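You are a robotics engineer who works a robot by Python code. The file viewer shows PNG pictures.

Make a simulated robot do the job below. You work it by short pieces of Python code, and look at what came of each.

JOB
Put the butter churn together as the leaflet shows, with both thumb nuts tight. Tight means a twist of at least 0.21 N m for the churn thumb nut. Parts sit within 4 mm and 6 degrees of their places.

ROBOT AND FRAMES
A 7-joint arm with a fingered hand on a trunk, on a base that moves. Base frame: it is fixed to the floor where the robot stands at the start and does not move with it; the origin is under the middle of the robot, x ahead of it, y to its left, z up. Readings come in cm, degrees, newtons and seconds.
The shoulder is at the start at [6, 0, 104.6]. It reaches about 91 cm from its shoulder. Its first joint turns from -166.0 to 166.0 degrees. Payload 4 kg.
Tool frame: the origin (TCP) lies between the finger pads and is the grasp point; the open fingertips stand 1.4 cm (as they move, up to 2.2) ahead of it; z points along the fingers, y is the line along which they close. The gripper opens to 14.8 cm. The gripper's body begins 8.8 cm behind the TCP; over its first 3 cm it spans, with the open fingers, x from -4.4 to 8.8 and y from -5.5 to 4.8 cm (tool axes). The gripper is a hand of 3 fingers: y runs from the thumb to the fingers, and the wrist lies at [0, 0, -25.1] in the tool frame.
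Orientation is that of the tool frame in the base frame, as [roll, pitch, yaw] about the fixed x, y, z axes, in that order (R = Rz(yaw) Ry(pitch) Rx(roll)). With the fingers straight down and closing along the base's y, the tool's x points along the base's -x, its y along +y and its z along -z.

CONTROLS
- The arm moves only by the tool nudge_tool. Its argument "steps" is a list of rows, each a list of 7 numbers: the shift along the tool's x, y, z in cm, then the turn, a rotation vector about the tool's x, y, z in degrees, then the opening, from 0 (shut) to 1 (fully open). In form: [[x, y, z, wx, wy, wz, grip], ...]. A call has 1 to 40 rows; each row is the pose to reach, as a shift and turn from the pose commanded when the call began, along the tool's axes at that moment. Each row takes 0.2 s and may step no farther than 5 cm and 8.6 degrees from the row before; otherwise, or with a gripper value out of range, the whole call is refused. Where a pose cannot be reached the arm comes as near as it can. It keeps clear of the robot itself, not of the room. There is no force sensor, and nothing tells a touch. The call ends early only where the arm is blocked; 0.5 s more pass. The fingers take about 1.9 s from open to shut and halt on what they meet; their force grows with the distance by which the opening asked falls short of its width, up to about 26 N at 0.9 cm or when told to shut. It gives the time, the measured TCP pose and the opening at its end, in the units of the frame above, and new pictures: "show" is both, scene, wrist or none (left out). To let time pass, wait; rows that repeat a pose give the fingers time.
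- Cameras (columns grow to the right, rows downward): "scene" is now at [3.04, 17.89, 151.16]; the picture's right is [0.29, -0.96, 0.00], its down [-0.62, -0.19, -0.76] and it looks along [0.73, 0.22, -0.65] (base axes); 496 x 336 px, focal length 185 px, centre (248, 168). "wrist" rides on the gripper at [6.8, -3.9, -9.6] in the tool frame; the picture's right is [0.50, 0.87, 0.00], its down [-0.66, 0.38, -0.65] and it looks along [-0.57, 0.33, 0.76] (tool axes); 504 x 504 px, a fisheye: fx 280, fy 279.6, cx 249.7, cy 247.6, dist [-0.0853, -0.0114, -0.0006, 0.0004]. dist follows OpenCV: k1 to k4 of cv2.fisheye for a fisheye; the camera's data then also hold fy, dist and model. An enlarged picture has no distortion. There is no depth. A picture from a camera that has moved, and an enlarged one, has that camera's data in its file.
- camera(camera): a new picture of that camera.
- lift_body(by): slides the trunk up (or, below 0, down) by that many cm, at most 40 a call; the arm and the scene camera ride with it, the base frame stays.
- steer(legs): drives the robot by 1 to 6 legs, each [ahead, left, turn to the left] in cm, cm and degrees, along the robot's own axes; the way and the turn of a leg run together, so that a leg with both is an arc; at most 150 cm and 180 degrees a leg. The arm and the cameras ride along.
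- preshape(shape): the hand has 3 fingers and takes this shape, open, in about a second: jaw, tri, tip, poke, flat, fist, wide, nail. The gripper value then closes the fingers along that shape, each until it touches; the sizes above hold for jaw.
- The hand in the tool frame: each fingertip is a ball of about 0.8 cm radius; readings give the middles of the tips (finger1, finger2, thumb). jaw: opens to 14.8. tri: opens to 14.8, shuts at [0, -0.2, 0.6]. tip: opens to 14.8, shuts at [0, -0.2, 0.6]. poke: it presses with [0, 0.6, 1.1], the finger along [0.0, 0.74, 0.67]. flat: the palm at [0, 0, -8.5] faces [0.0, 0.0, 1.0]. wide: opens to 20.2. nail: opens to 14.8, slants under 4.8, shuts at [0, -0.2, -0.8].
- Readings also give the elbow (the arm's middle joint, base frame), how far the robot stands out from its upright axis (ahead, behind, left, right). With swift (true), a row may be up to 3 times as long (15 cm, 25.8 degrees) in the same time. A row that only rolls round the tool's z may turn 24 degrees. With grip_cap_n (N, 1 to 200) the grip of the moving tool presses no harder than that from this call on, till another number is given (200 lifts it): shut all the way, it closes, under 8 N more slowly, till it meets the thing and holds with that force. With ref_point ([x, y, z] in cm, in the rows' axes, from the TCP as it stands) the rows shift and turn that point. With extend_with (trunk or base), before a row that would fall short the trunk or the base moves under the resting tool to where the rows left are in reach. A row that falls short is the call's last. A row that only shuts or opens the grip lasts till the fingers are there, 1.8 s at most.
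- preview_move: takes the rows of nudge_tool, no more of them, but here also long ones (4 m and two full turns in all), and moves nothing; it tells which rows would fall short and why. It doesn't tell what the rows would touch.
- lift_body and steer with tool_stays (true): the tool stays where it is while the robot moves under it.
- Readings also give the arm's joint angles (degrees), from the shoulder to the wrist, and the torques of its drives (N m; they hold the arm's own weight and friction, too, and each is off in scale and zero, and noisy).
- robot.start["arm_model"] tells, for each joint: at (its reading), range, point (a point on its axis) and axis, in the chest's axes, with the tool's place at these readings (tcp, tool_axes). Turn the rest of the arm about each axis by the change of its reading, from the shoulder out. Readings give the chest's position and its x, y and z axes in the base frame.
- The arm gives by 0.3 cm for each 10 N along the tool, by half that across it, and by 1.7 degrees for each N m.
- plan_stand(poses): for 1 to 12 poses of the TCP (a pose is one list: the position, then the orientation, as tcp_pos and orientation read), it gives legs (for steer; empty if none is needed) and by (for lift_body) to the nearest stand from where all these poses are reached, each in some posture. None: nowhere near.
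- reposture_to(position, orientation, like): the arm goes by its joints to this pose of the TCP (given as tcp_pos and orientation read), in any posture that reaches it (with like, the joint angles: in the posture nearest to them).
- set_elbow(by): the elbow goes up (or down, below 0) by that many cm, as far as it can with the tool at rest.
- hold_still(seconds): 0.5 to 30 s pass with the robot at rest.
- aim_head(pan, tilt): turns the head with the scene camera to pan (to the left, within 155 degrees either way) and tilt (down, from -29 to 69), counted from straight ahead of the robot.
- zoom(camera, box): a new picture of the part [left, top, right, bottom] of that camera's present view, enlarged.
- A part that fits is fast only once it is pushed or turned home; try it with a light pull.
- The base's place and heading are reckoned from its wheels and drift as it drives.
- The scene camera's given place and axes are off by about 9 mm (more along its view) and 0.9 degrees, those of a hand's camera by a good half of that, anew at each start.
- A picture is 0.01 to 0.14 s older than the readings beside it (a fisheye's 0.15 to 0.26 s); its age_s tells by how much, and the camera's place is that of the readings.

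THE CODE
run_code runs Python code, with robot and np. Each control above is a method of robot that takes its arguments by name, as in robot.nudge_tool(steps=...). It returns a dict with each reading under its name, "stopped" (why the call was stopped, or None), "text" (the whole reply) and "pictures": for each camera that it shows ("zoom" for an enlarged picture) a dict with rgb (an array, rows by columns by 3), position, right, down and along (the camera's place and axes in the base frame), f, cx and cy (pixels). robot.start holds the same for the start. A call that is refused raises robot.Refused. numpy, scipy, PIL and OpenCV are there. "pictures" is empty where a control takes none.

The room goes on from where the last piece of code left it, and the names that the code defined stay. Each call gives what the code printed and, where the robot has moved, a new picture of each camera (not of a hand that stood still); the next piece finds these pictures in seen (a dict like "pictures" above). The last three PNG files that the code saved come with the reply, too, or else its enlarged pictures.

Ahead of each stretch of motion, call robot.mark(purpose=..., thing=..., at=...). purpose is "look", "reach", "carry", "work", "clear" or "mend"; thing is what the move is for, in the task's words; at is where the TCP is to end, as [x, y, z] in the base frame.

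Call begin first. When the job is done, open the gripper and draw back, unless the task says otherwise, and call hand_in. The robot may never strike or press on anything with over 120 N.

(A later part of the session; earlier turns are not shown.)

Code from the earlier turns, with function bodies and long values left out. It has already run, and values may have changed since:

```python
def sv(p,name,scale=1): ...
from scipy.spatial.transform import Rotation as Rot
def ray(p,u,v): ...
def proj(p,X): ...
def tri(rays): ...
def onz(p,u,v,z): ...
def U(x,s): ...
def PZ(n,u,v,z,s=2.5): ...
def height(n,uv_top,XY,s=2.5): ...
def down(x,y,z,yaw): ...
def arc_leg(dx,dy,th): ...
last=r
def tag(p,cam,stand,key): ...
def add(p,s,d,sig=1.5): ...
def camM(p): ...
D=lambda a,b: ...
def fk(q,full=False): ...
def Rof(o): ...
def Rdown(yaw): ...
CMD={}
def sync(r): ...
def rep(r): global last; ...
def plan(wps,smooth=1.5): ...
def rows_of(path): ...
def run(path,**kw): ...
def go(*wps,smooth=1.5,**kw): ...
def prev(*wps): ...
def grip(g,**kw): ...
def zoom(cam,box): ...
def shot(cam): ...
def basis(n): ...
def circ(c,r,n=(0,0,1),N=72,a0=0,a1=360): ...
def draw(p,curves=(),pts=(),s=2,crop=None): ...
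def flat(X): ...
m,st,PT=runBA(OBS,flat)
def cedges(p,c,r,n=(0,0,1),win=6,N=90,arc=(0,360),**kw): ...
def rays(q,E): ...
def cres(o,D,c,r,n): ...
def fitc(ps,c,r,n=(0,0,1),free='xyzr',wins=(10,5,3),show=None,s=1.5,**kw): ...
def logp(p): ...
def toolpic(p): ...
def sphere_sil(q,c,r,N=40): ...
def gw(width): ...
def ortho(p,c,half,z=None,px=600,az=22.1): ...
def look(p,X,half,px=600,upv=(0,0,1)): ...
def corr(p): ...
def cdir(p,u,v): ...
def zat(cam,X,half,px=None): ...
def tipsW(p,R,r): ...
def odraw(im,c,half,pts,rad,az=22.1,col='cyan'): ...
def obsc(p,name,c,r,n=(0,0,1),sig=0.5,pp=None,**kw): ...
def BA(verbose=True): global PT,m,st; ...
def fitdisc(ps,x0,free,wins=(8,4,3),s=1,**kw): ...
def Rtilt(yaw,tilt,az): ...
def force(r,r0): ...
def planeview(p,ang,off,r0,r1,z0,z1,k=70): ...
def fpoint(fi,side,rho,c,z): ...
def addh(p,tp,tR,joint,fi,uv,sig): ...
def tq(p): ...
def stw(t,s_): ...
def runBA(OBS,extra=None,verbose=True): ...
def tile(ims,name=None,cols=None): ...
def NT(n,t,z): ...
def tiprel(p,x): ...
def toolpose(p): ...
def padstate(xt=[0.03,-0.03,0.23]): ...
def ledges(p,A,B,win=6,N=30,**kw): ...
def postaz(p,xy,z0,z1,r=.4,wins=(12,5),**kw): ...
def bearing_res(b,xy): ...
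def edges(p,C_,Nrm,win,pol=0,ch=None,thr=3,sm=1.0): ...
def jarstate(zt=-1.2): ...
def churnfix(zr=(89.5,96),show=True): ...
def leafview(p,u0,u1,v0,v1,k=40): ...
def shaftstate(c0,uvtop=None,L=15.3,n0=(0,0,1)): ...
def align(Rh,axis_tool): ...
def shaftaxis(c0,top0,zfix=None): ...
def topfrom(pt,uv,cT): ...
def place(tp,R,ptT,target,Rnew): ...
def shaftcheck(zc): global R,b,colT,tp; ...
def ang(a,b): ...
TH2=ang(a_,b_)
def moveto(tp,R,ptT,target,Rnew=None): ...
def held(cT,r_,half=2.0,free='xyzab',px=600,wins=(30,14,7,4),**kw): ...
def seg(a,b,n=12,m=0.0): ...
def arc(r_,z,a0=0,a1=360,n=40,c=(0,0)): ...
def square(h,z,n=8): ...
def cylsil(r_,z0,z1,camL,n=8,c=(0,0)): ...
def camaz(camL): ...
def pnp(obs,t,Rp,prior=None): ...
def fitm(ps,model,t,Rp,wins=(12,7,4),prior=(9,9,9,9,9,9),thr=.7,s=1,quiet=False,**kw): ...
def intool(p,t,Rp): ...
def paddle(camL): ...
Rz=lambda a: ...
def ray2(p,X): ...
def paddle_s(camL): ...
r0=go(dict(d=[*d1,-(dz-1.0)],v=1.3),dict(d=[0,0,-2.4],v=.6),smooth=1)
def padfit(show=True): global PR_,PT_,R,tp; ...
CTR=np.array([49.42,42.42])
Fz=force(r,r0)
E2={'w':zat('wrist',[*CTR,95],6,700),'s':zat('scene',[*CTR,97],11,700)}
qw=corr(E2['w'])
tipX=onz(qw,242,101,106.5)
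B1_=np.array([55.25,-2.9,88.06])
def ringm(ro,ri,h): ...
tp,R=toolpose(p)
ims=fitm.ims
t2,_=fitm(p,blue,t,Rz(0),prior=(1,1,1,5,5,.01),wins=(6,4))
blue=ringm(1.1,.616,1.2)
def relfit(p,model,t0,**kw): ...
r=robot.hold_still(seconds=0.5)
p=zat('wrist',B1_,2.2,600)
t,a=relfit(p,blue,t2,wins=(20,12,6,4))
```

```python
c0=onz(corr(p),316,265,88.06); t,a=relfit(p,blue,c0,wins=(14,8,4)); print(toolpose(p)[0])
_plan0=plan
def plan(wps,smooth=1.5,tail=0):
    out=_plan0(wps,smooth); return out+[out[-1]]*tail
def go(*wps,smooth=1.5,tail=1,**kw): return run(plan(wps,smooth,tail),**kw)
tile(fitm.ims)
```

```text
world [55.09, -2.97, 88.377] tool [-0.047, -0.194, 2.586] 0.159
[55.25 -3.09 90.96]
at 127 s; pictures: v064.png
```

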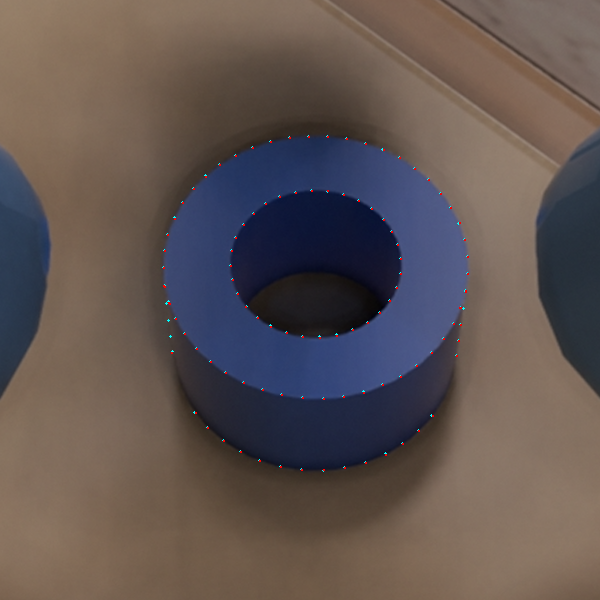

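```python
def dtool(v): return CMD['R'].apply(v)
robot.mark(purpose='reach',thing='blue spacer',at=[55.15,-2.95,88.45])
rA=last
r0=go(dict(d=dtool([a[0],a[1],1.2]),g=0.21,v=1.2),dict(d=[0,0,-1.1],v=.7),smooth=1,tail=0); print('F',force(r0,rA),r0['fingertips'])
r=grip(0.0,grip_cap_n=5); print('F',force(r,r0))
robot.mark(purpose='carry',thing='blue spacer',at=[55.15,-2.95,91.5])
r=go(dict(d=[0,0,1],v=.8),dict(d=[0,0,2],v=1.5),smooth=1,tail=0); print(r['fingertips'])
def heldring(model,cT,half=2.2,prior=(.5,.5,.5,5,5,.01),wins=(30,16,8,4),RT=None,**kw):
    X=np.array(last['tcp_pos'])+Rof(last['orientation']).apply(cT); p=zat('wrist',X,half,600); tp,R=toolpose(p)
    R0=R*RT if RT is not None else R*Rof([180,0,0])
    t,Rw=fitm(p,model,tp+R.apply(cT),R0,prior=(1,1,.05,.01,.01,.01),wins=wins[:2],quiet=True,**kw)
    t,Rw=fitm(p,model,t,Rw,prior=prior,wins=wins[2:],**kw); a,b_=intool(p,t,Rw); ax=b_.apply([0,0,1.]); print('in tool',a.round(3).tolist(),'axis',np.degrees(ax[:2])); heldring.p=p; heldring.ims=fitm.ims
    return a,b_
HT,HR=heldring(blue,[0,0,.3]); tile(heldring.ims)
```

```text
t 128.0 tcp [55.18, -2.95, 88.67] [179.9, 0.2, 35.2] err [ 0.08 -0.18  0.17] [-0.2   0.11  0.2 ] w 3.08 q [29.0, 41.5, -31.8, 111.6, 35.3, 36.8, -7.0] tq [0.5, -13.89, -2.39, -3.49, 0.11, -0.06, -0.05] 
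F [-0.39 -0.    1.51] [[1.97, 1.09, 0.58], [-2.0, 1.21, 0.58], [0.07, -2.38, 0.61]]
t 129.1 tcp [55.18, -2.95, 88.64] [179.9, 0.2, 35.2] err [ 0.08 -0.18  0.14] [-0.2   0.11  0.2 ] w 1.68 q [29.0, 41.6, -31.8, 111.6, 35.4, 36.8, -7.0] tq [0.13, -13.73, -2.59, -3.67, 0.04, 0.04, 0.0] 
tips [[1.29, 0.71, 0.63], [-1.53, 0.76, 0.61], [-0.02, -1.55, 0.62]]
F [ 0.33 -0.15 -0.78]
t 130.3 tcp [55.12, -2.75, 91.73] [179.9, 0.1, 35.2] err [0.02 0.02 0.23] [-0.14  0.02  0.2 ] w 1.71 q [26.6, 37.9, -34.6, 111.6, 32.3, 40.4, -4.5] tq [-0.1, -12.95, -2.79, -4.27, -0.02, 0.1, 0.03] 
[[1.29, 0.71, 0.63], [-1.61, 0.86, 0.57], [-0.02, -1.55, 0.62]]
pos [55.156, -3.045, 91.377] rpy [-1.05 -0.38 35.19] n 81 med 0.25 sd [0.01 0.02 0.03 0.53 0.72 0.01]
in tool [-0.153, 0.069, 0.181] axis [-0.59 -0.88]
at 130 s; pictures: scene, wrist, v065.png
```

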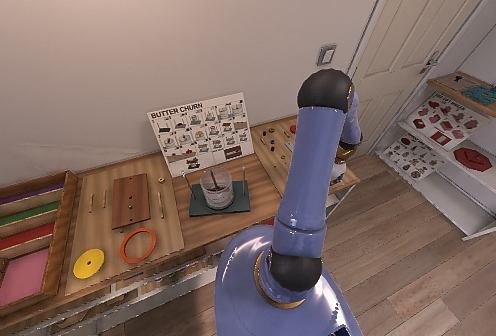

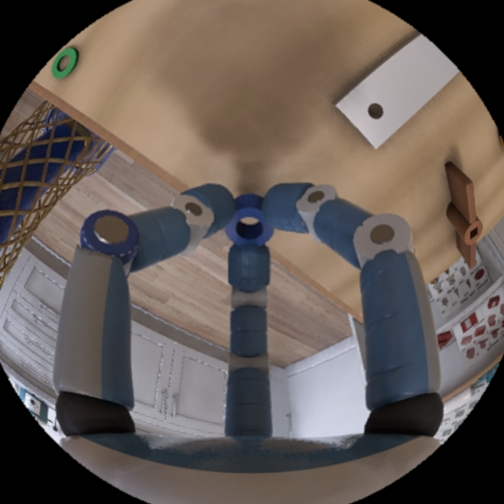

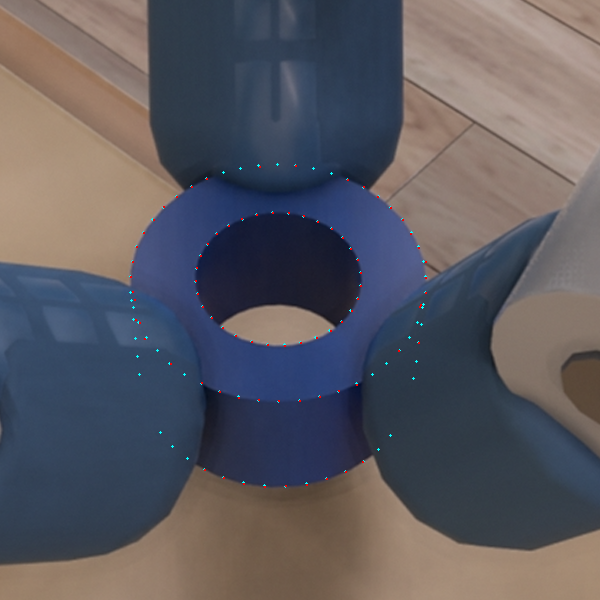

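```python
Rn=align(Rdown(35),HR.apply([0,0,1.]))
tgt=tipX+[0,0,2.6+1.2]-Rn.apply(HT)
robot.mark(purpose='carry',thing='blue spacer',at=tgt.round(1).tolist())
r=go(dict(p=[54,6,105],v=4),dict(p=[52,25,113],R=Rn),dict(p=[tgt[0],tgt[1],112.5]),dict(p=tgt,v=1.2),smooth=2.5,tail=1)
HT,HR=heldring(blue,HT,RT=HR,wins=(16,10,6,4)); ims=heldring.ims
def shaftm(camL):
    az=camaz(camL); M=[arc(.16,0,n=12)]+cylsil(.38,-.8,-1.7,camL,6)
    P=np.array([(1,1),(-1,1),(-1,-1),(1,-1)])*.385; dd=P@camL[:2]; far=np.argmin(dd); near=np.argmax(dd)
    for i in range(4):
        if i!=far and i!=near: M.append(seg((*P[i],-2.3),(*P[i],-5.5),10)); M.append(seg((*P[i],-1.95),(*P[near],-1.95),6,.15))
    return M
def tipviews(tipX):
    pw=zat('wrist',tipX-[0,0,1],2.2,600); ps=zat('scene',tipX+[0,0,1.5],4.5,600); return pw,ps
pw,ps=tipviews(tipX); tile(ims+[draw(pw,[[tipX]],s=1),draw(ps,[[tipX]],s=1)])
```

```text
t 134.4 tcp [49.91, 43.61, 110.5] [-179.1, 0.5, 35.2] err [-0.11 -0.1   0.02] [ 0.07 -0.06  0.2 ] w 1.61 q [-32.7, 9.1, -20.3, 109.1, 4.6, 62.9, 87.0] tq [-0.11, -9.9, -0.38, -5.57, 0.06, -0.06, -0.02] 
pos [50.098, 43.346, 110.196] rpy [ 1.65  1.51 35.16] n 81 med 0.18 sd [0.01 0.02 0.03 0.52 0.74 0.01]
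in tool [-0.127, 0.119, 0.196] axis [1.   0.78]
at 134 s; pictures: scene, wrist, v066.png
```

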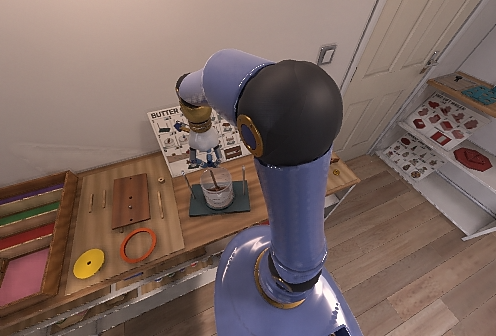

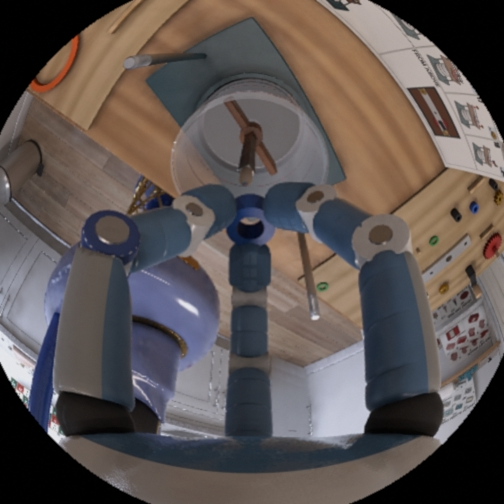

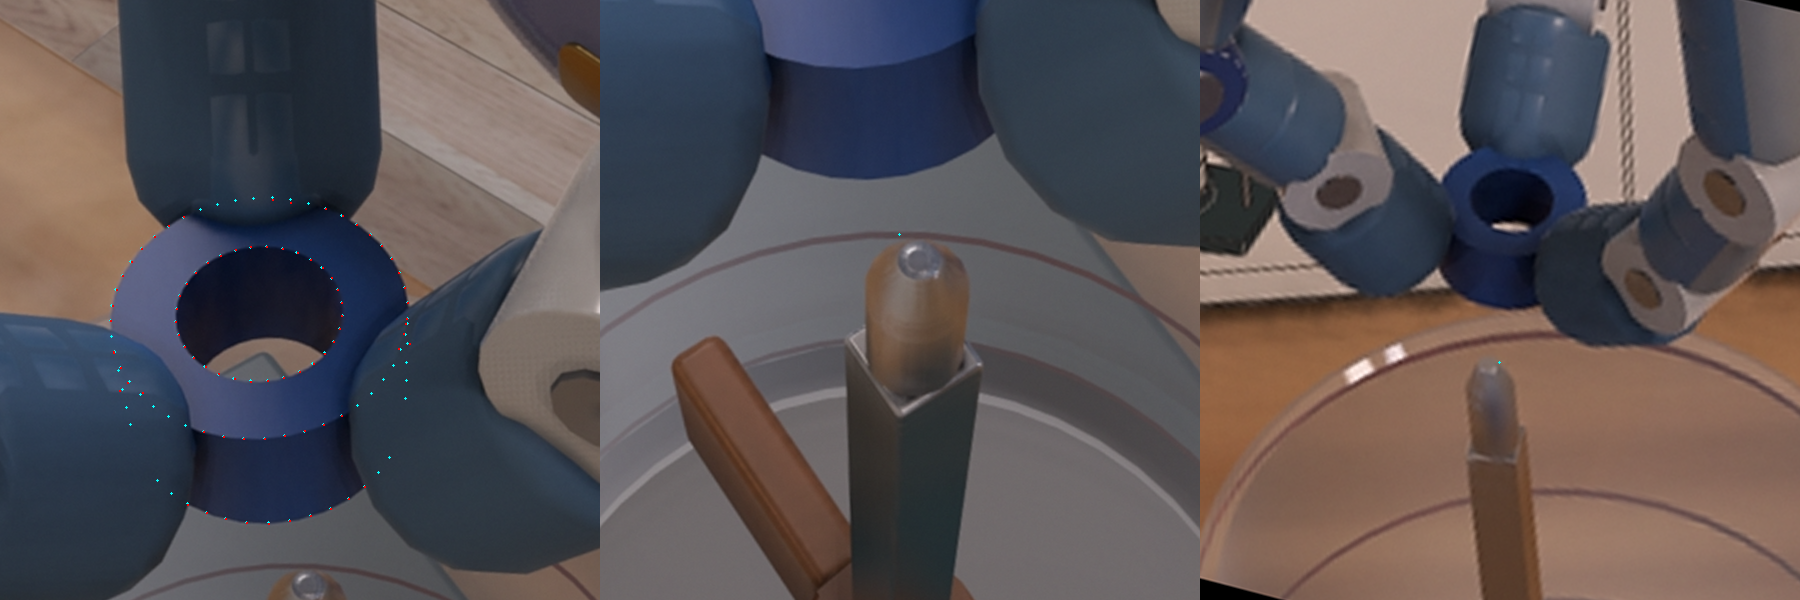

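```python
tp,R=toolpose(pw); hw=tp+R.apply(HT)
hole,e=tri([ray2(pw,hw),ray(corr(ps),311,196)]); print('hole',hole,hw,e)
tipX,e=tri([ray(corr(pw),318,260),ray(corr(ps),289,368)]); print('tip',tipX,e)
def shaftR(tipX,yaw=6):
    a=tipX-np.r_[CTR,89.25]; a/=np.linalg.norm(a); v=np.cross([0,0,1],a); return Rot.from_rotvec(v)*Rz(yaw)
ts,Rs_=fitm([pw],shaftm,tipX,shaftR(tipX),prior=(.05,.05,.05,.5,.5,10),wins=(12,7,4)); ims=fitm.ims
tipX=tipX+(hw-hole)*[1,1,1]
sq=tipX+shaftR(tipX).apply([0,0,-1.9]); print(tipX,sq)
Rn=align(R,HR.apply([0,0,1.])); botT=HT+HR.apply([0,0,-1.2])
pn,Rc=place(tp,R,botT,sq+[0,0,.3],Rn)
robot.mark(purpose='carry',thing='blue spacer',at=pn.round(1).tolist())
rA=last
r0=go(dict(p=pn+[0,0,2.3],R=Rc,v=1.2),dict(p=pn,v=.7),smooth=1,tail=1); print('F',force(r0,rA))
HT,HR=heldring(blue,HT,RT=HR,wins=(16,10,6,4),half=1.8); tile(ims+heldring.ims+[zat('scene',sq,3.5,600)])
```

```text
hole [ 50.1   43.41 110.26] [ 50.1   43.35 110.2 ] [0.02848694101497623, 0.028486941014981344]
tip [ 49.88  43.72 106.35] [0.008223170813815106, 0.00822317081381656]
pos [49.844, 43.687, 106.375] rpy [-4.3   1.99  7.2 ] n 47 med 0.3 sd [0.01 0.02 0.04 0.38 0.33 2.98]
[ 49.87  43.65 106.29] [ 49.82  43.52 104.4 ]
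t 135.9 tcp [49.91, 43.64, 106.13] [179.2, -1.0, 35.1] err [ 0.17 -0.24 -0.05] [ 0.01 -0.08  0.09] w 1.61 q [-37.3, 11.6, -24.0, 114.9, 4.8, 53.6, 87.4] tq [0.03, -10.0, -0.56, -5.25, -0.01, -0.11, 0.0] 
F [-0.31  0.27  0.66]
pos [49.752, 43.455, 105.786] rpy [ 0.24 -0.44 35.09] n 81 med 0.23 sd [0.01 0.02 0.03 0.44 0.61 0.01]
in tool [-0.144, 0.109, 0.21] axis [0.51 1.06]
at 136 s; pictures: scene, wrist, v067.png
```

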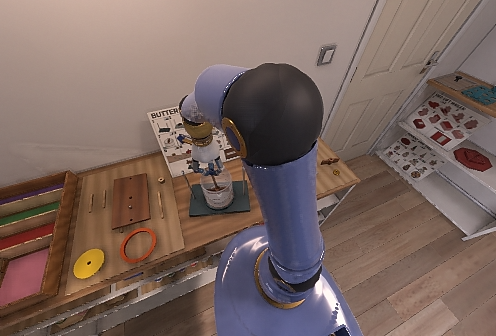

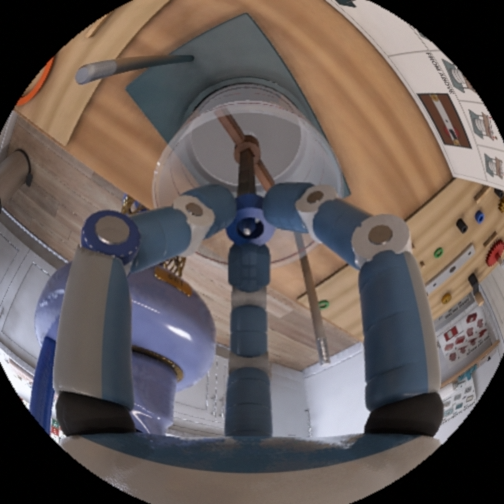

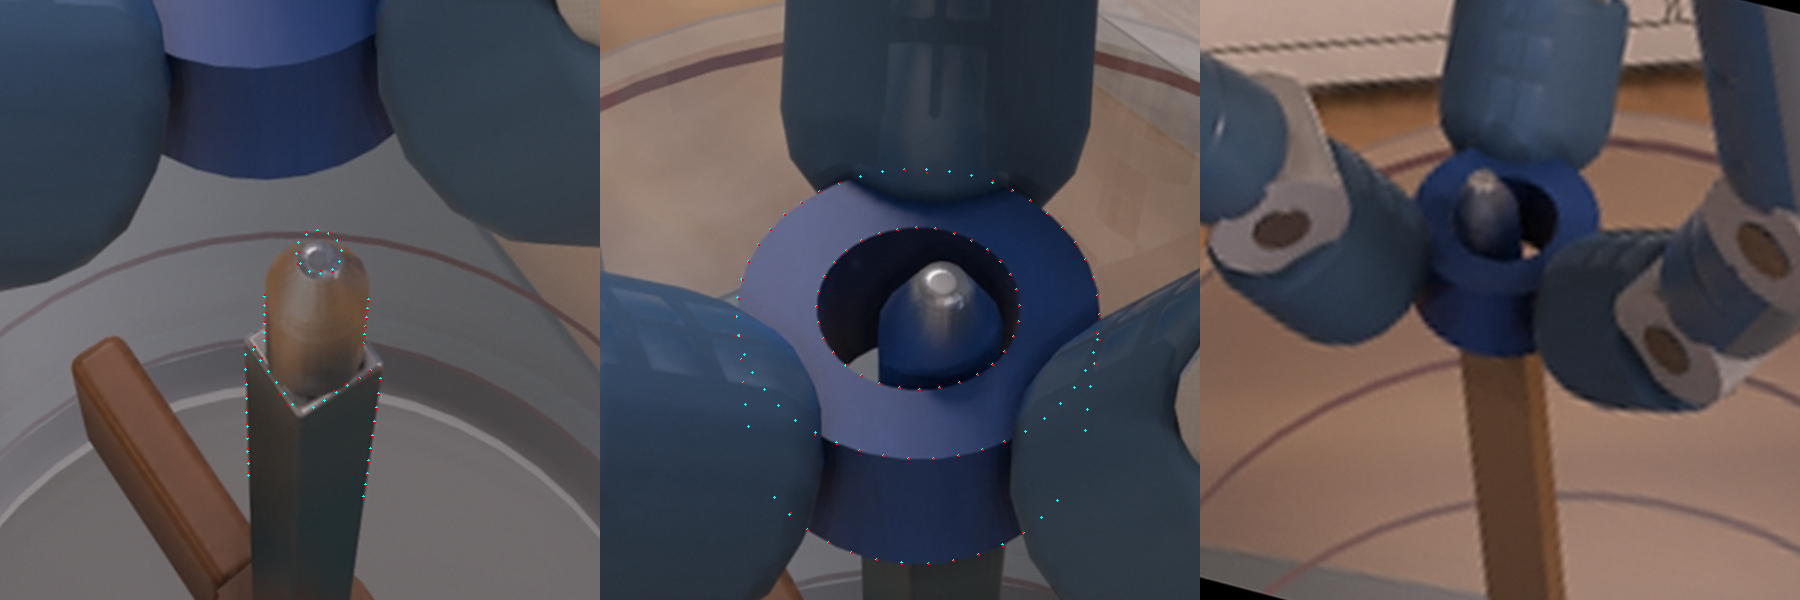

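```python
pw=heldring.p; ps=zat('scene',sq,3.5,600); tp,R=toolpose(pw); hw=tp+R.apply(HT)
hole,e=tri([ray2(pw,hw),ray(corr(ps),306,217)]); tipX,e2=tri([ray(corr(pw),341,280),ray(corr(ps),283,175)]); print(hole,e,tipX,e2)
sq=tipX+shaftR(tipX).apply([0,0,-1.9]); d=sq-(hole+(R*HR).apply([0,0,-1.2])); print('miss',d)
r=go(dict(d=[d[0],d[1],-0.1],T=1),dict(d=[0,0,-0.9],v=.3),smooth=1,tail=1); print('F',force(r,r0),r['fingertips'])
HT,HR=heldring(blue,HT,RT=HR,wins=(16,10,6,4),half=1.8); tile(heldring.ims+[zat('scene',sq,3.5,600)])
```

```text
[ 49.82  43.49 105.92] [0.058194488055660964, 0.05819448805566456] [ 49.82  43.79 106.55] [0.07802791561916607, 0.07802791561916322]
miss [-0.05  0.14 -0.06]
t 137.4 tcp [49.74, 43.86, 105.1] [179.2, -1.0, 35.1] err [ 0.05 -0.15 -0.08] [ 0.01 -0.08  0.09] w 1.61 q [-37.2, 12.5, -23.7, 115.5, 5.3, 52.1, 87.3] tq [-0.21, -10.06, -0.61, -5.12, 0.04, -0.15, 0.02] 
F [-0.   -0.21  0.34] [[1.33, 0.84, 0.65], [-1.61, 0.86, 0.57], [-0.02, -1.55, 0.62]]
pos [49.738, 43.638, 104.877] rpy [ 0.02 -0.28 35.12] n 70 med 0.21 sd [0.01 0.02 0.03 0.45 0.64 0.01]
in tool [-0.154, 0.119, 0.201] axis [0.7  0.94]
at 137 s; pictures: scene, wrist, v068.png
```

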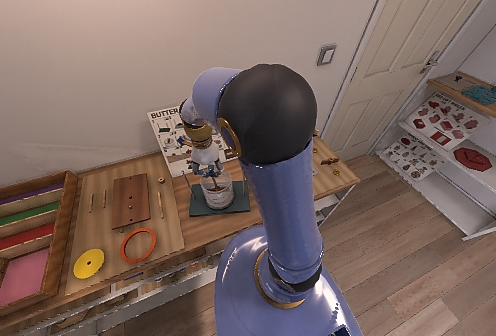

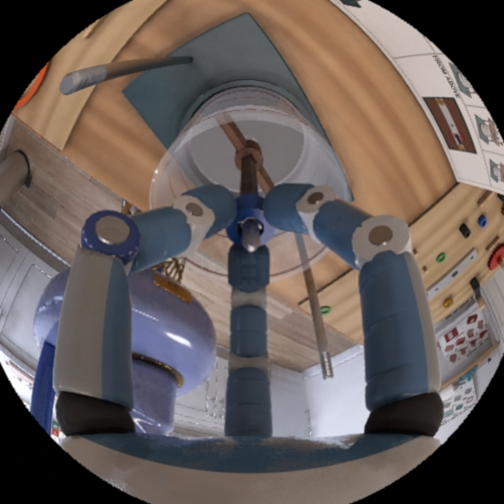

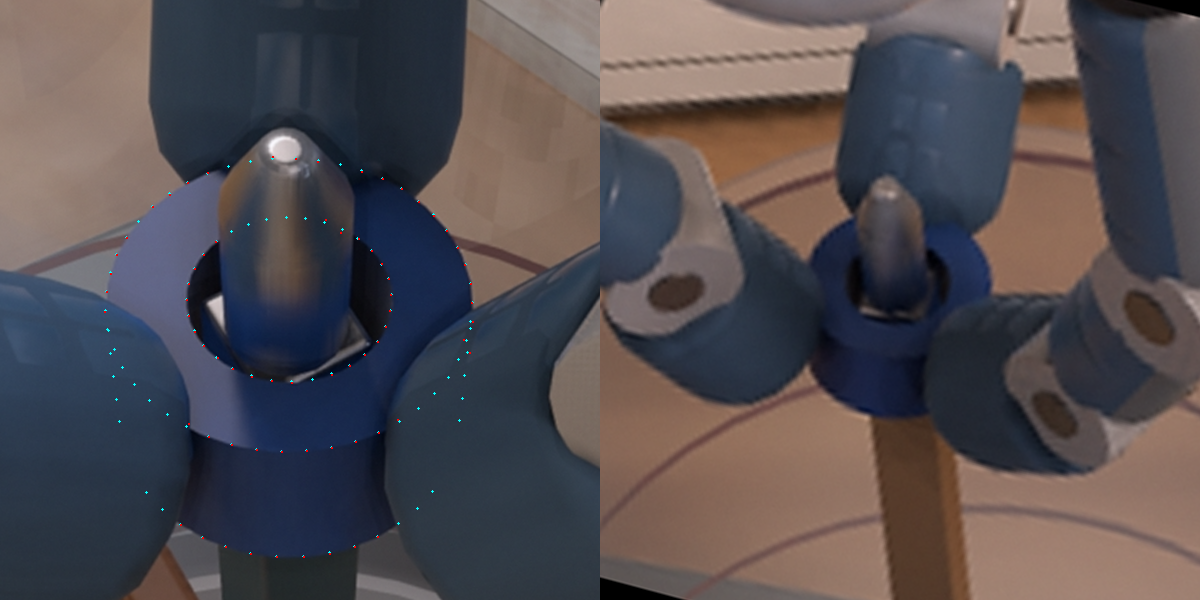

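```python
tp,R=toolpose(heldring.p); hw=tp+R.apply(HT); d=CTR+[0.05,0.15]-hw[:2]
robot.mark(purpose='carry',thing='blue spacer',at=[49.5,42.8,99.9])
r=go(dict(d=[*d,-2],v=1),dict(d=[0,0,-3.2],v=1.3),smooth=1.5,tail=0); Fz=force(r,r0); print('F',Fz,r['fingertips'])
robot.mark(purpose='clear',thing='blue spacer',at=[49.5,42.8,111])
r=grip(0.18)
r=go(dict(d=[0,0,11],v=3),smooth=1.5)
E3={'w':zat('wrist',[*CTR,97],5,700),'s':zat('scene',[*CTR,99],9,700)}
tile([draw(E3['w'],[circ([*CTR,95.45],1.1)],s=1),draw(E3['s'],[circ([*CTR,95.45],1.1)],s=1)])
```

```text
t 139.1 tcp [49.41, 42.85, 99.98] [179.2, -1.0, 35.1] err [-0.02 -0.1  -0.  ] [ 0.01 -0.08  0.09] w 1.61 q [-35.2, 16.8, -22.8, 120.8, 8.2, 43.0, 84.0] tq [0.1, -9.8, -0.59, -4.58, 0.09, -0.08, -0.01] 
F [ 0.27 -0.07  1.53] [[1.33, 0.84, 0.65], [-1.61, 0.86, 0.57], [-0.02, -1.55, 0.62]]
t 140.5 tcp [49.39, 42.83, 99.99] [179.2, -1.0, 35.1] err [-0.04 -0.12  0.01] [ 0.01 -0.08  0.09] w 2.62 q [-35.2, 16.7, -22.8, 120.8, 8.2, 43.0, 84.0] tq [0.03, -10.14, -0.76, -4.76, 0.05, -0.05, 0.0] 
tips [[1.92, 1.01, 0.77], [-1.95, 0.94, 0.59], [-0.09, -2.09, 0.58]]
t 142.1 tcp [49.6, 42.79, 111.13] [179.2, -1.0, 35.1] err [ 0.17 -0.16  0.15] [ 0.01 -0.08  0.09] w 2.77 q [-37.1, 6.3, -23.8, 111.4, 1.9, 61.8, 89.2] tq [0.34, -8.1, -0.4, -6.02, 0.08, 0.01, -0.02]
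at 142 s; pictures: scene, wrist, v069.png
```

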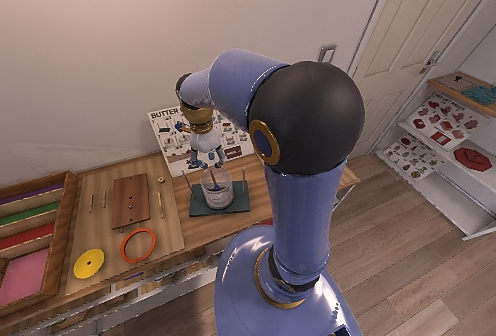

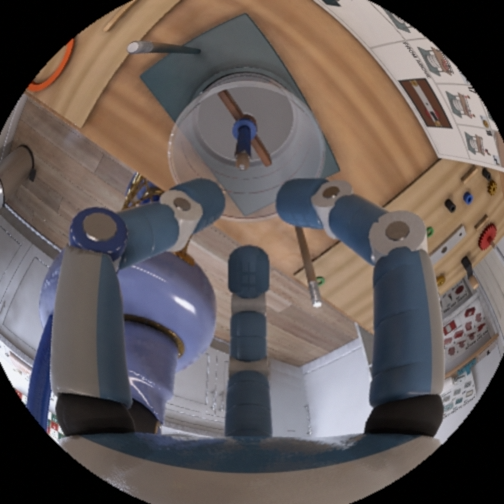

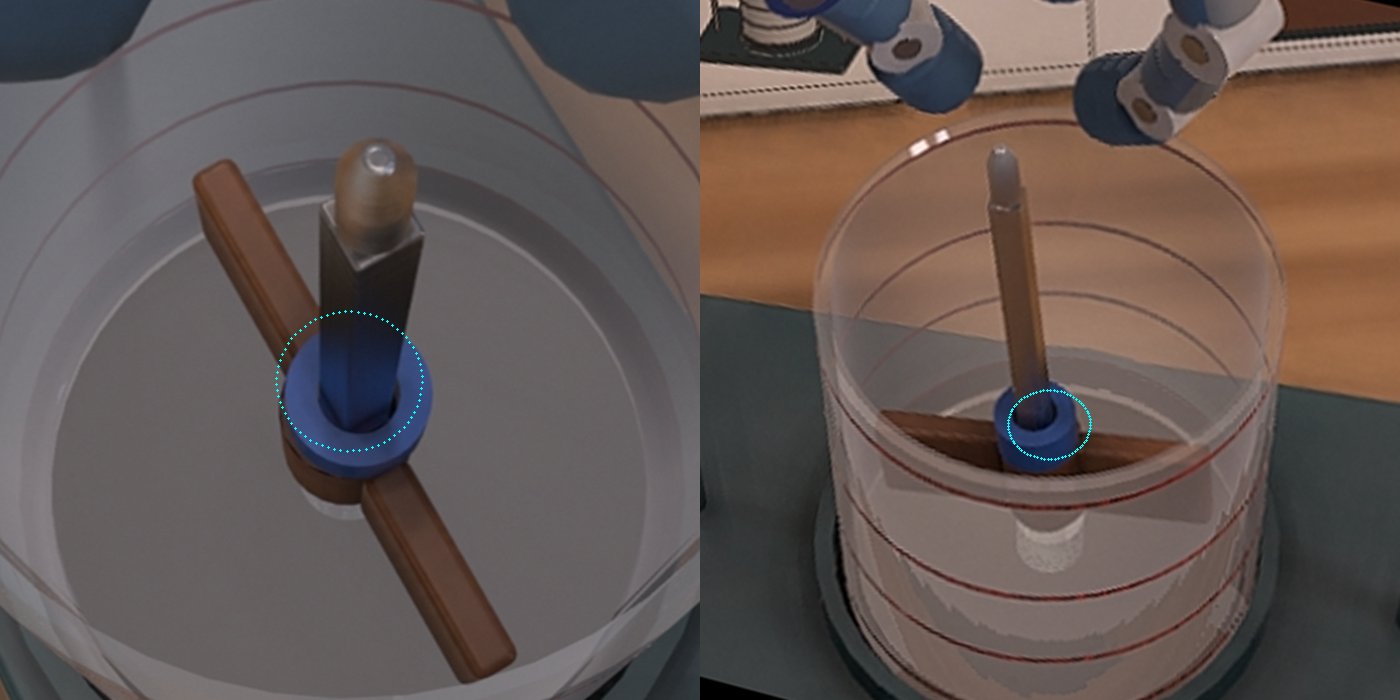

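```python
tipX,e=tri([ray(corr(E3['w']),378,158),ray(corr(E3['s']),301,149)]); print('tip',tipX,e)
P2=PT['pad2'].copy(); Rp=Rdown(TH2); tgt=P2+[0,0,2.4]-Rp.apply([0,-.4,0])
robot.mark(purpose='reach',thing='second paddle',at=tgt.round(1).tolist())
r=go(dict(p=[54,33,112.5],R=Rdown(48)),dict(p=[62,10,107],R=Rdown(80),g=0.3),dict(p=tgt+[0,0,4],R=Rp,g=0.32),dict(p=tgt,v=2),smooth=2.5,tail=1)
p=zat('wrist',P2-[0,0,1],3.5,700); tp,R=toolpose(p)
t,Rw=fitm(p,paddle,P2,Rz(TH2),prior=(1,1,.1,.01,.01,.5),wins=(40,20))
t,Rw=fitm(p,paddle,t,Rw,prior=(1,1,1,.01,.01,3),wins=(10,6,4)); print(tp,intool(p,t,Rw)[0]); tile(fitm.ims)
```

```text
tip [ 49.66  43.67 106.51] [0.018848990155975267, 0.01884899015597923]
t 146.5 tcp [69.79, -10.45, 92.24] [-180.0, -0.2, 101.9] err [-0.05 -0.3  -0.1 ] [ 0.2   0.04 -0.03] w 4.72 q [41.1, 57.9, -23.2, 64.3, 22.3, 62.0, -55.1] tq [-0.3, -19.56, -2.14, -5.04, -0.01, -0.04, -0.01] 
pos [69.312, -10.072, 90.04] rpy [  0.     0.   101.73] n 132 med 1.15 sd [0.01 0.02 0.04 0.01 0.01 0.11]
pos [69.31, -10.077, 90.031] rpy [  0.     0.   101.52] n 113 med 0.58 sd [0.02 0.02 0.05 0.01 0.01 0.14]
[ 69.94 -10.44  92.16] [ 0.48 -0.54  2.13]
at 147 s; pictures: scene, wrist, v070.png
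```

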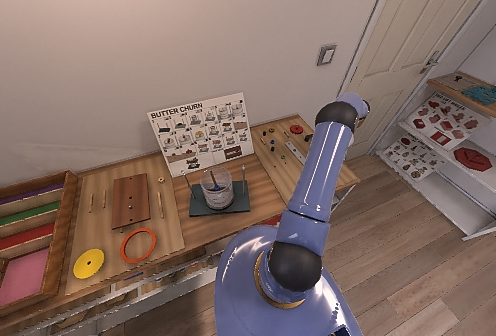

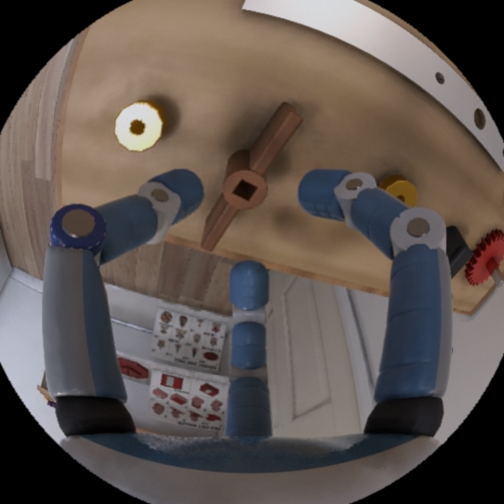

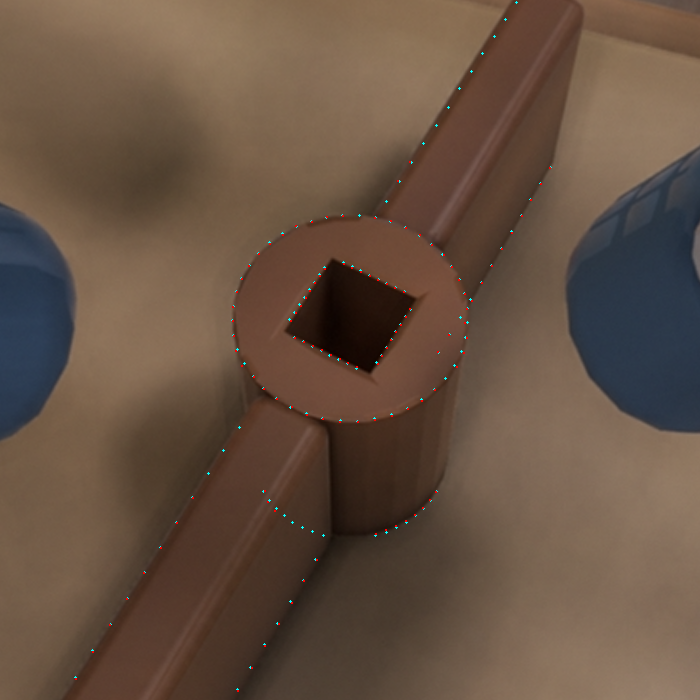

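```python
a=intool(p,t,Rw)[0]; d=dtool(a-[0,-0.38,-0.7])
robot.mark(purpose='reach',thing='second paddle',at=(CMD['p']+d).round(1).tolist())
r0=go(dict(d=d*[1,1,.25],R=Rdown(101.6),v=.8),dict(d=d*[0,0,.75],v=1.2),smooth=1,tail=0)
r=grip(0.0,grip_cap_n=8); print('F',force(r,r0))
robot.mark(purpose='carry',thing='second paddle',at=[69.6,-9.9,93])
r=go(dict(d=[0,0,1],v=.8),dict(d=[0,0,2.5],v=2),smooth=1,tail=0); print(r['fingertips'])
HT,HR=heldring(paddle,[0,-.35,-.8],half=3.2,prior=(.5,.5,.5,5,5,5),RT=Rof([180,0,0]),wins=(36,20,10,5)); print(HR.as_euler('xyz',degrees=True)); tile(heldring.ims)
```

```text
t 147.8 tcp [69.57, -9.84, 89.55] [180.0, 0.0, 101.5] err [-0.01 -0.13  0.04] [-0.  -0.  -0.1] w 4.72 q [39.8, 59.9, -24.5, 66.6, 24.9, 58.5, -56.1] tq [0.5, -18.65, -2.25, -4.82, 0.04, -0.03, -0.04] 
t 149.3 tcp [69.59, -9.83, 89.53] [180.0, 0.0, 101.5] err [ 0.01 -0.12  0.02] [-0.  -0.  -0.1] w 2.2 q [39.8, 59.9, -24.4, 66.6, 24.9, 58.5, -56.1] tq [0.08, -18.79, -2.46, -5.11, -0.02, 0.01, -0.01] 
tips [[1.47, 0.88, 0.64], [-1.76, 0.98, 0.61], [-0.01, -1.88, 0.56]]
F [ 0.16 -0.   -0.74]
t 150.5 tcp [69.56, -9.75, 92.9] [180.0, 0.0, 101.5] err [-0.02 -0.04 -0.11] [ 0.  -0.  -0.1] w 2.0 q [39.3, 56.7, -25.0, 66.2, 23.7, 61.9, -55.2] tq [-0.69, -19.05, -2.35, -5.54, -0.04, 0.1, 0.03] 
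[[1.28, 0.98, 0.48], [-1.5, 0.87, 0.49], [0.04, -1.64, 0.56]]
pos [69.584, -9.911, 93.809] rpy [ -3.1   -1.39 102.28] n 122 med 0.76 sd [0.02 0.03 0.04 0.45 0.33 0.24]
in tool [-0.093, -0.184, -0.873] axis [-1.39 -3.06]
[176.92   1.35  -0.77]
at 151 s; pictures: scene, wrist, v071.png
```

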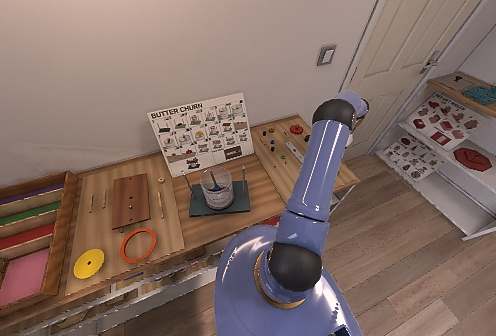

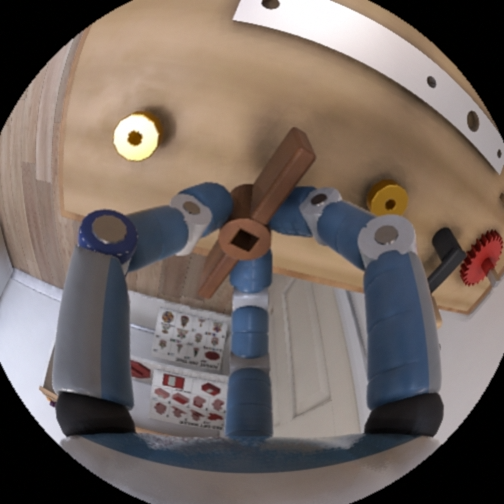

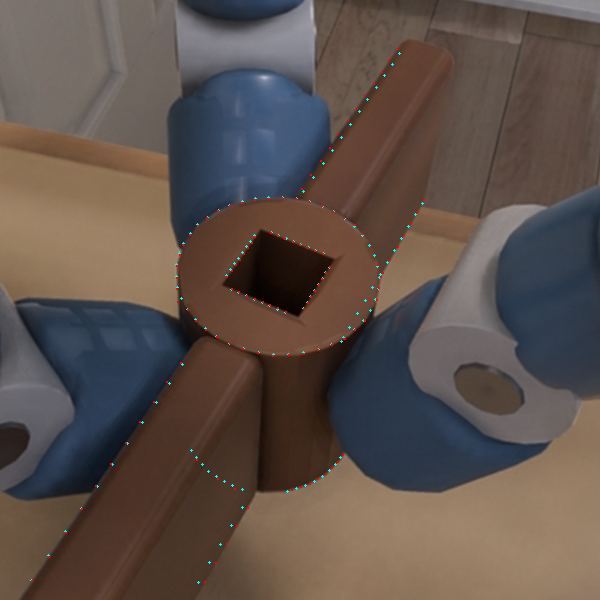

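```python
Rn=Rz(6.5)*HR.inv(); tgt=tipX+[0,0,3.3+3.0]-Rn.apply(HT)
robot.mark(purpose='carry',thing='second paddle',at=tgt.round(1).tolist())
r=go(dict(p=[66,-2,104],R=Rdown(88),v=4),dict(p=[55,24,114.5],R=Rdown(35)),dict(p=[tgt[0],tgt[1],114],R=Rn),dict(p=tgt,v=1.2),smooth=2.5,tail=1)
HT,HR=heldring(paddle,HT,half=3.2,prior=(.5,.5,.5,5,5,5),RT=HR,wins=(24,14,8,4)); ims=heldring.ims
pw,ps=tipviews(tipX); ps=zat('scene',tipX+[0,0,3],6,600); tile(ims+[draw(pw,[[tipX]],s=1),draw(ps,[[tipX]],s=1)])
```

```text
t 155.3 tcp [49.89, 43.35, 112.03] [-176.7, 1.4, 5.7] err [ 0.14 -0.19  0.1 ] [ 0.23  0.04 -0.11] w 2.06 q [-34.0, 7.4, -23.4, 108.7, 7.2, 64.6, 113.7] tq [0.08, -8.46, -0.28, -5.58, 0.18, -0.1, -0.05] 
pos [49.889, 43.477, 112.82] rpy [-0.6   1.93  7.27] n 108 med 0.54 sd [0.03 0.02 0.04 0.36 0.51 0.3 ]
in tool [-0.053, -0.272, -0.865] axis [ 0.4  -3.81]
at 155 s; pictures: scene, wrist, v072.png
```

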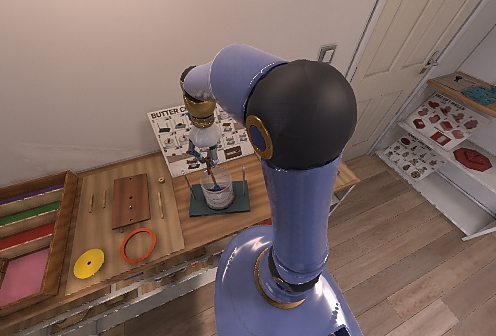

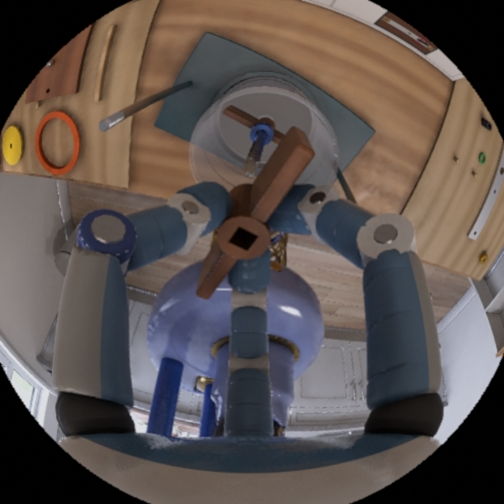

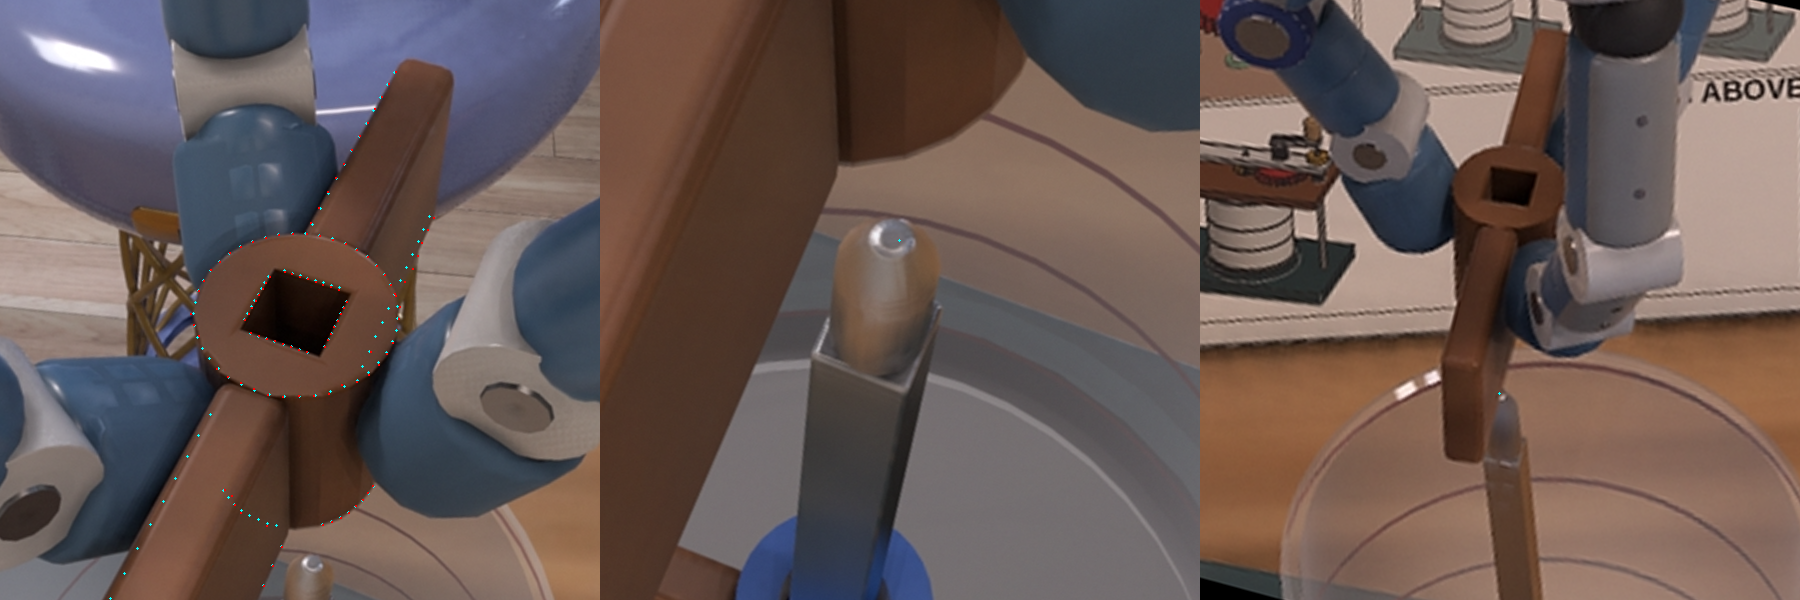

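```python
tp,R=toolpose(pw); hw=tp+R.apply(HT)
hole,e=tri([ray2(pw,hw),ray(corr(ps),313,186)]); tipX,e2=tri([ray(corr(pw),291,238),ray(corr(ps),302,397)]); print(hw,hole,e,tipX,e2)
q=corr(pw); P=[onz(q,u,v,tipX[2]-1.9) for u,v in [(212,354),(306,389),(341,308)]]; yaws=[ang(P[i],P[i+1])%90 for i in(0,1)]; print(yaws)
ts,Rs_=fitm([pw],shaftm,tipX,shaftR(tipX,np.mean(yaws)),prior=(.05,.05,.05,.5,.5,10),wins=(12,7,4))
ysh=(np.mean(yaws)+Rs_.as_euler('xyz',degrees=True)[2])/2; print(ysh)
tipX=tipX+(hw-hole)*.5
Rn=Rz(ysh)*HR.inv(); botT=HT+HR.apply([0,0,-3.0])
pn,Rc=place(tp,R,botT,tipX+np.r_[0.08*(CTR-tipX[:2]),-1.3],Rn)
robot.mark(purpose='carry',thing='second paddle',at=[49.5,42.6,105.6])
d=CTR+[0,.1]-tipX[:2]-0.08*(CTR-tipX[:2])
rA=last
r0=go(dict(p=pn+[0,0,2.2],R=Rc,v=1.2),dict(p=pn,v=.6),smooth=1,tail=0); Fz=force(r0,rA); print('F',Fz)
if Fz[2]<2:
    r=go(dict(d=[*d,-0.2],v=.6),dict(d=[0,0,-1.3],v=.4),smooth=1,tail=0); print('F',force(r,r0),r['fingertips'])
HT2,HR2=heldring(paddle,HT,half=3.2,prior=(.5,.5,.5,5,5,5),RT=HR,wins=(24,14,8,4)); tile(heldring.ims+[zat('scene',[*CTR,104],6,600)])
```

```text
[ 49.89  43.48 112.82] [ 49.85  43.46 112.77] [0.0023686793366601254, 0.00236867933666705] [ 49.64  43.6  106.44] [0.007861424879691605, 0.007861424879687674]
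[np.float64(5.783136931412429), np.float64(5.793772550610726)]
pos [49.621, 43.594, 106.451] rpy [-4.46  1.04  5.12] n 50 med 0.44 sd [0.02 0.01 0.05 0.21 0.39 1.24]
5.453465959902969
t 157.0 tcp [49.5, 43.43, 107.31] [-176.3, -0.6, 4.0] err [-0.02 -0.16  0.03] [-0.   -0.07  0.02] w 2.06 q [-39.1, 9.2, -28.2, 115.9, 9.0, 54.0, 113.7] tq [0.04, -9.04, -0.5, -5.4, 0.05, -0.1, 0.02] 
F [-0.14  0.58 -0.39]
t 158.7 tcp [49.28, 42.6, 105.76] [-176.3, -0.6, 4.0] err [-0.02  0.   -0.02] [-0.   -0.07  0.02] w 2.06 q [-38.3, 9.4, -28.3, 118.7, 9.6, 51.1, 112.1] tq [0.21, -8.49, -0.69, -5.53, 0.08, -0.11, -0.06] 
F [-0.18 -0.03  0.36] [[1.24, 0.87, 0.48], [-1.45, 0.73, 0.5], [0.07, -1.82, 0.6]]
pos [49.27, 42.811, 106.616] rpy [ 0.16 -0.29  5.28] n 111 med 0.66 sd [0.03 0.02 0.04 0.35 0.47 0.28]
in tool [-0.02, -0.285, -0.903] axis [ 0.31 -3.52]
at 159 s; pictures: scene, wrist, v073.png
```

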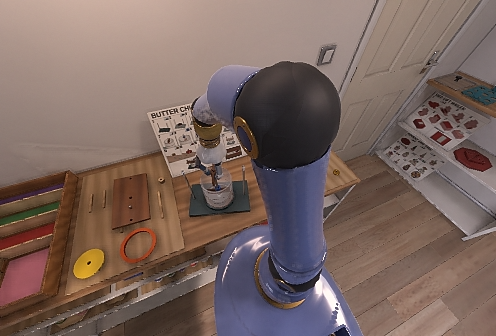

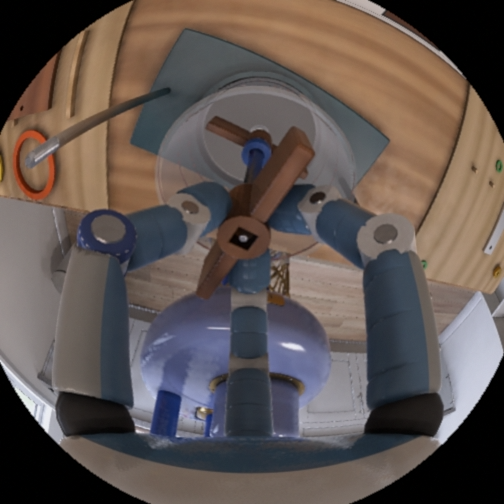

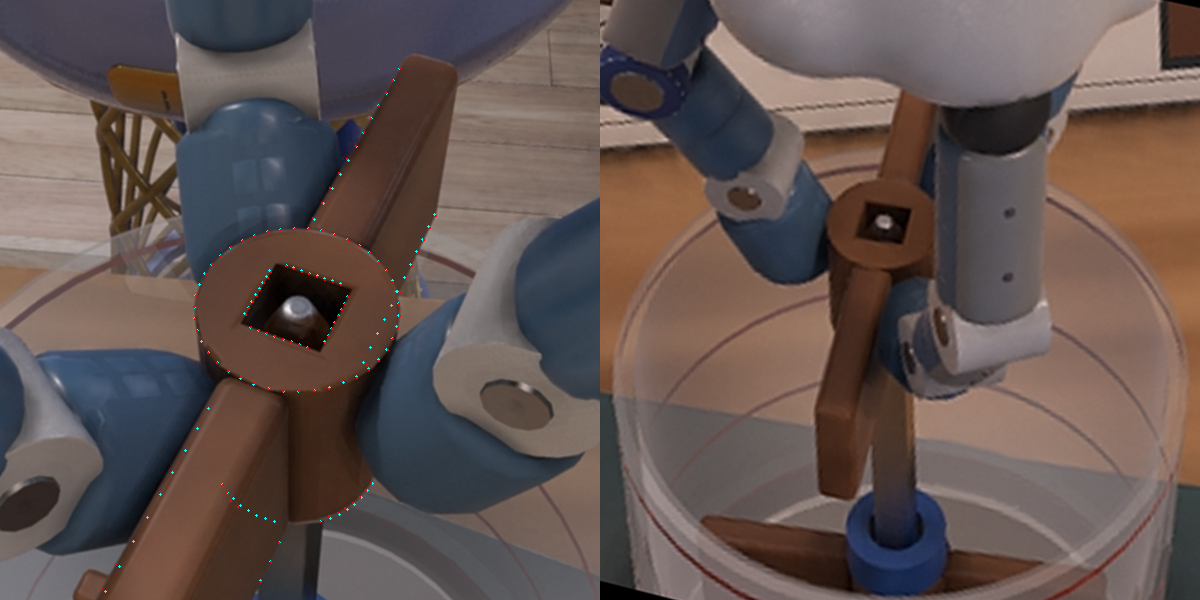

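```python
robot.mark(purpose='carry',thing='second paddle',at=[49.4,42.3,100.1])
r=go(dict(d=[0.12,-0.25,-5.7],v=1.3),smooth=1,tail=0); Fz=force(r,r0); print('F',Fz,r['fingertips'])
robot.mark(purpose='clear',thing='second paddle',at=[49.4,42.3,111])
r=grip(0.21)
r=go(dict(d=[0,0,11],v=3),smooth=1.5)
E4={'w':zat('wrist',[*CTR,99],6,700),'s':zat('scene',[*CTR,100],9,700)}
tile([draw(E4['w'],[circ([*CTR,98.45],1.1)],s=1),draw(E4['s'],[circ([*CTR,98.45],1.1)],s=1)])
B2_=PT['blue2'].copy()
for tl in (0,5): prev(dict(p=[70,25,105],R=Rtilt(30,tl,175)),dict(p=[*B2_[:2],95]),dict(p=[*B2_[:2],88.4]))
```

```text
t 160.3 tcp [49.66, 42.3, 99.99] [-176.3, -0.6, 4.0] err [ 0.24 -0.05 -0.09] [-0.   -0.07  0.02] w 2.06 q [-35.4, 15.9, -26.6, 122.8, 15.3, 41.7, 106.1] tq [-0.19, -10.31, -0.87, -4.58, -0.03, -0.11, 0.02] 
F [ 0.15  0.77 -0.41] [[1.24, 0.87, 0.48], [-1.37, 0.79, 0.37], [0.07, -1.82, 0.6]]
t 161.7 tcp [49.62, 42.29, 100.02] [-176.3, -0.6, 4.1] err [ 0.2  -0.06 -0.06] [-0.   -0.07  0.12] w 3.07 q [-35.4, 15.9, -26.6, 122.8, 15.2, 41.6, 106.1] tq [-0.02, -10.14, -0.93, -4.69, -0.01, -0.14, 0.02] 
tips [[1.97, 1.14, 0.66], [-2.02, 1.16, 0.6], [-0.03, -2.28, 0.58]]
t 163.4 tcp [49.44, 42.24, 111.26] [-176.2, -0.6, 4.1] err [ 0.02 -0.11  0.18] [ 0.1  -0.07  0.12] w 3.07 q [-38.4, 4.7, -28.0, 113.5, 6.0, 60.2, 115.1] tq [0.39, -7.51, -0.35, -6.09, 0.16, -0.02, -0.05] 
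every row is in reach
fingertips at the last pose, as now bent (base frame): [[85.9, 17.0, 87.8], [82.4, 15.1, 87.8], [82.4, 19.0, 87.8]]
every row is in reach
fingertips at the last pose, as now bent (base frame): [[85.9, 17.0, 88.0], [82.4, 15.1, 87.7], [82.5, 19.0, 87.7]]
at 163 s; pictures: scene, wrist, v074.png
```

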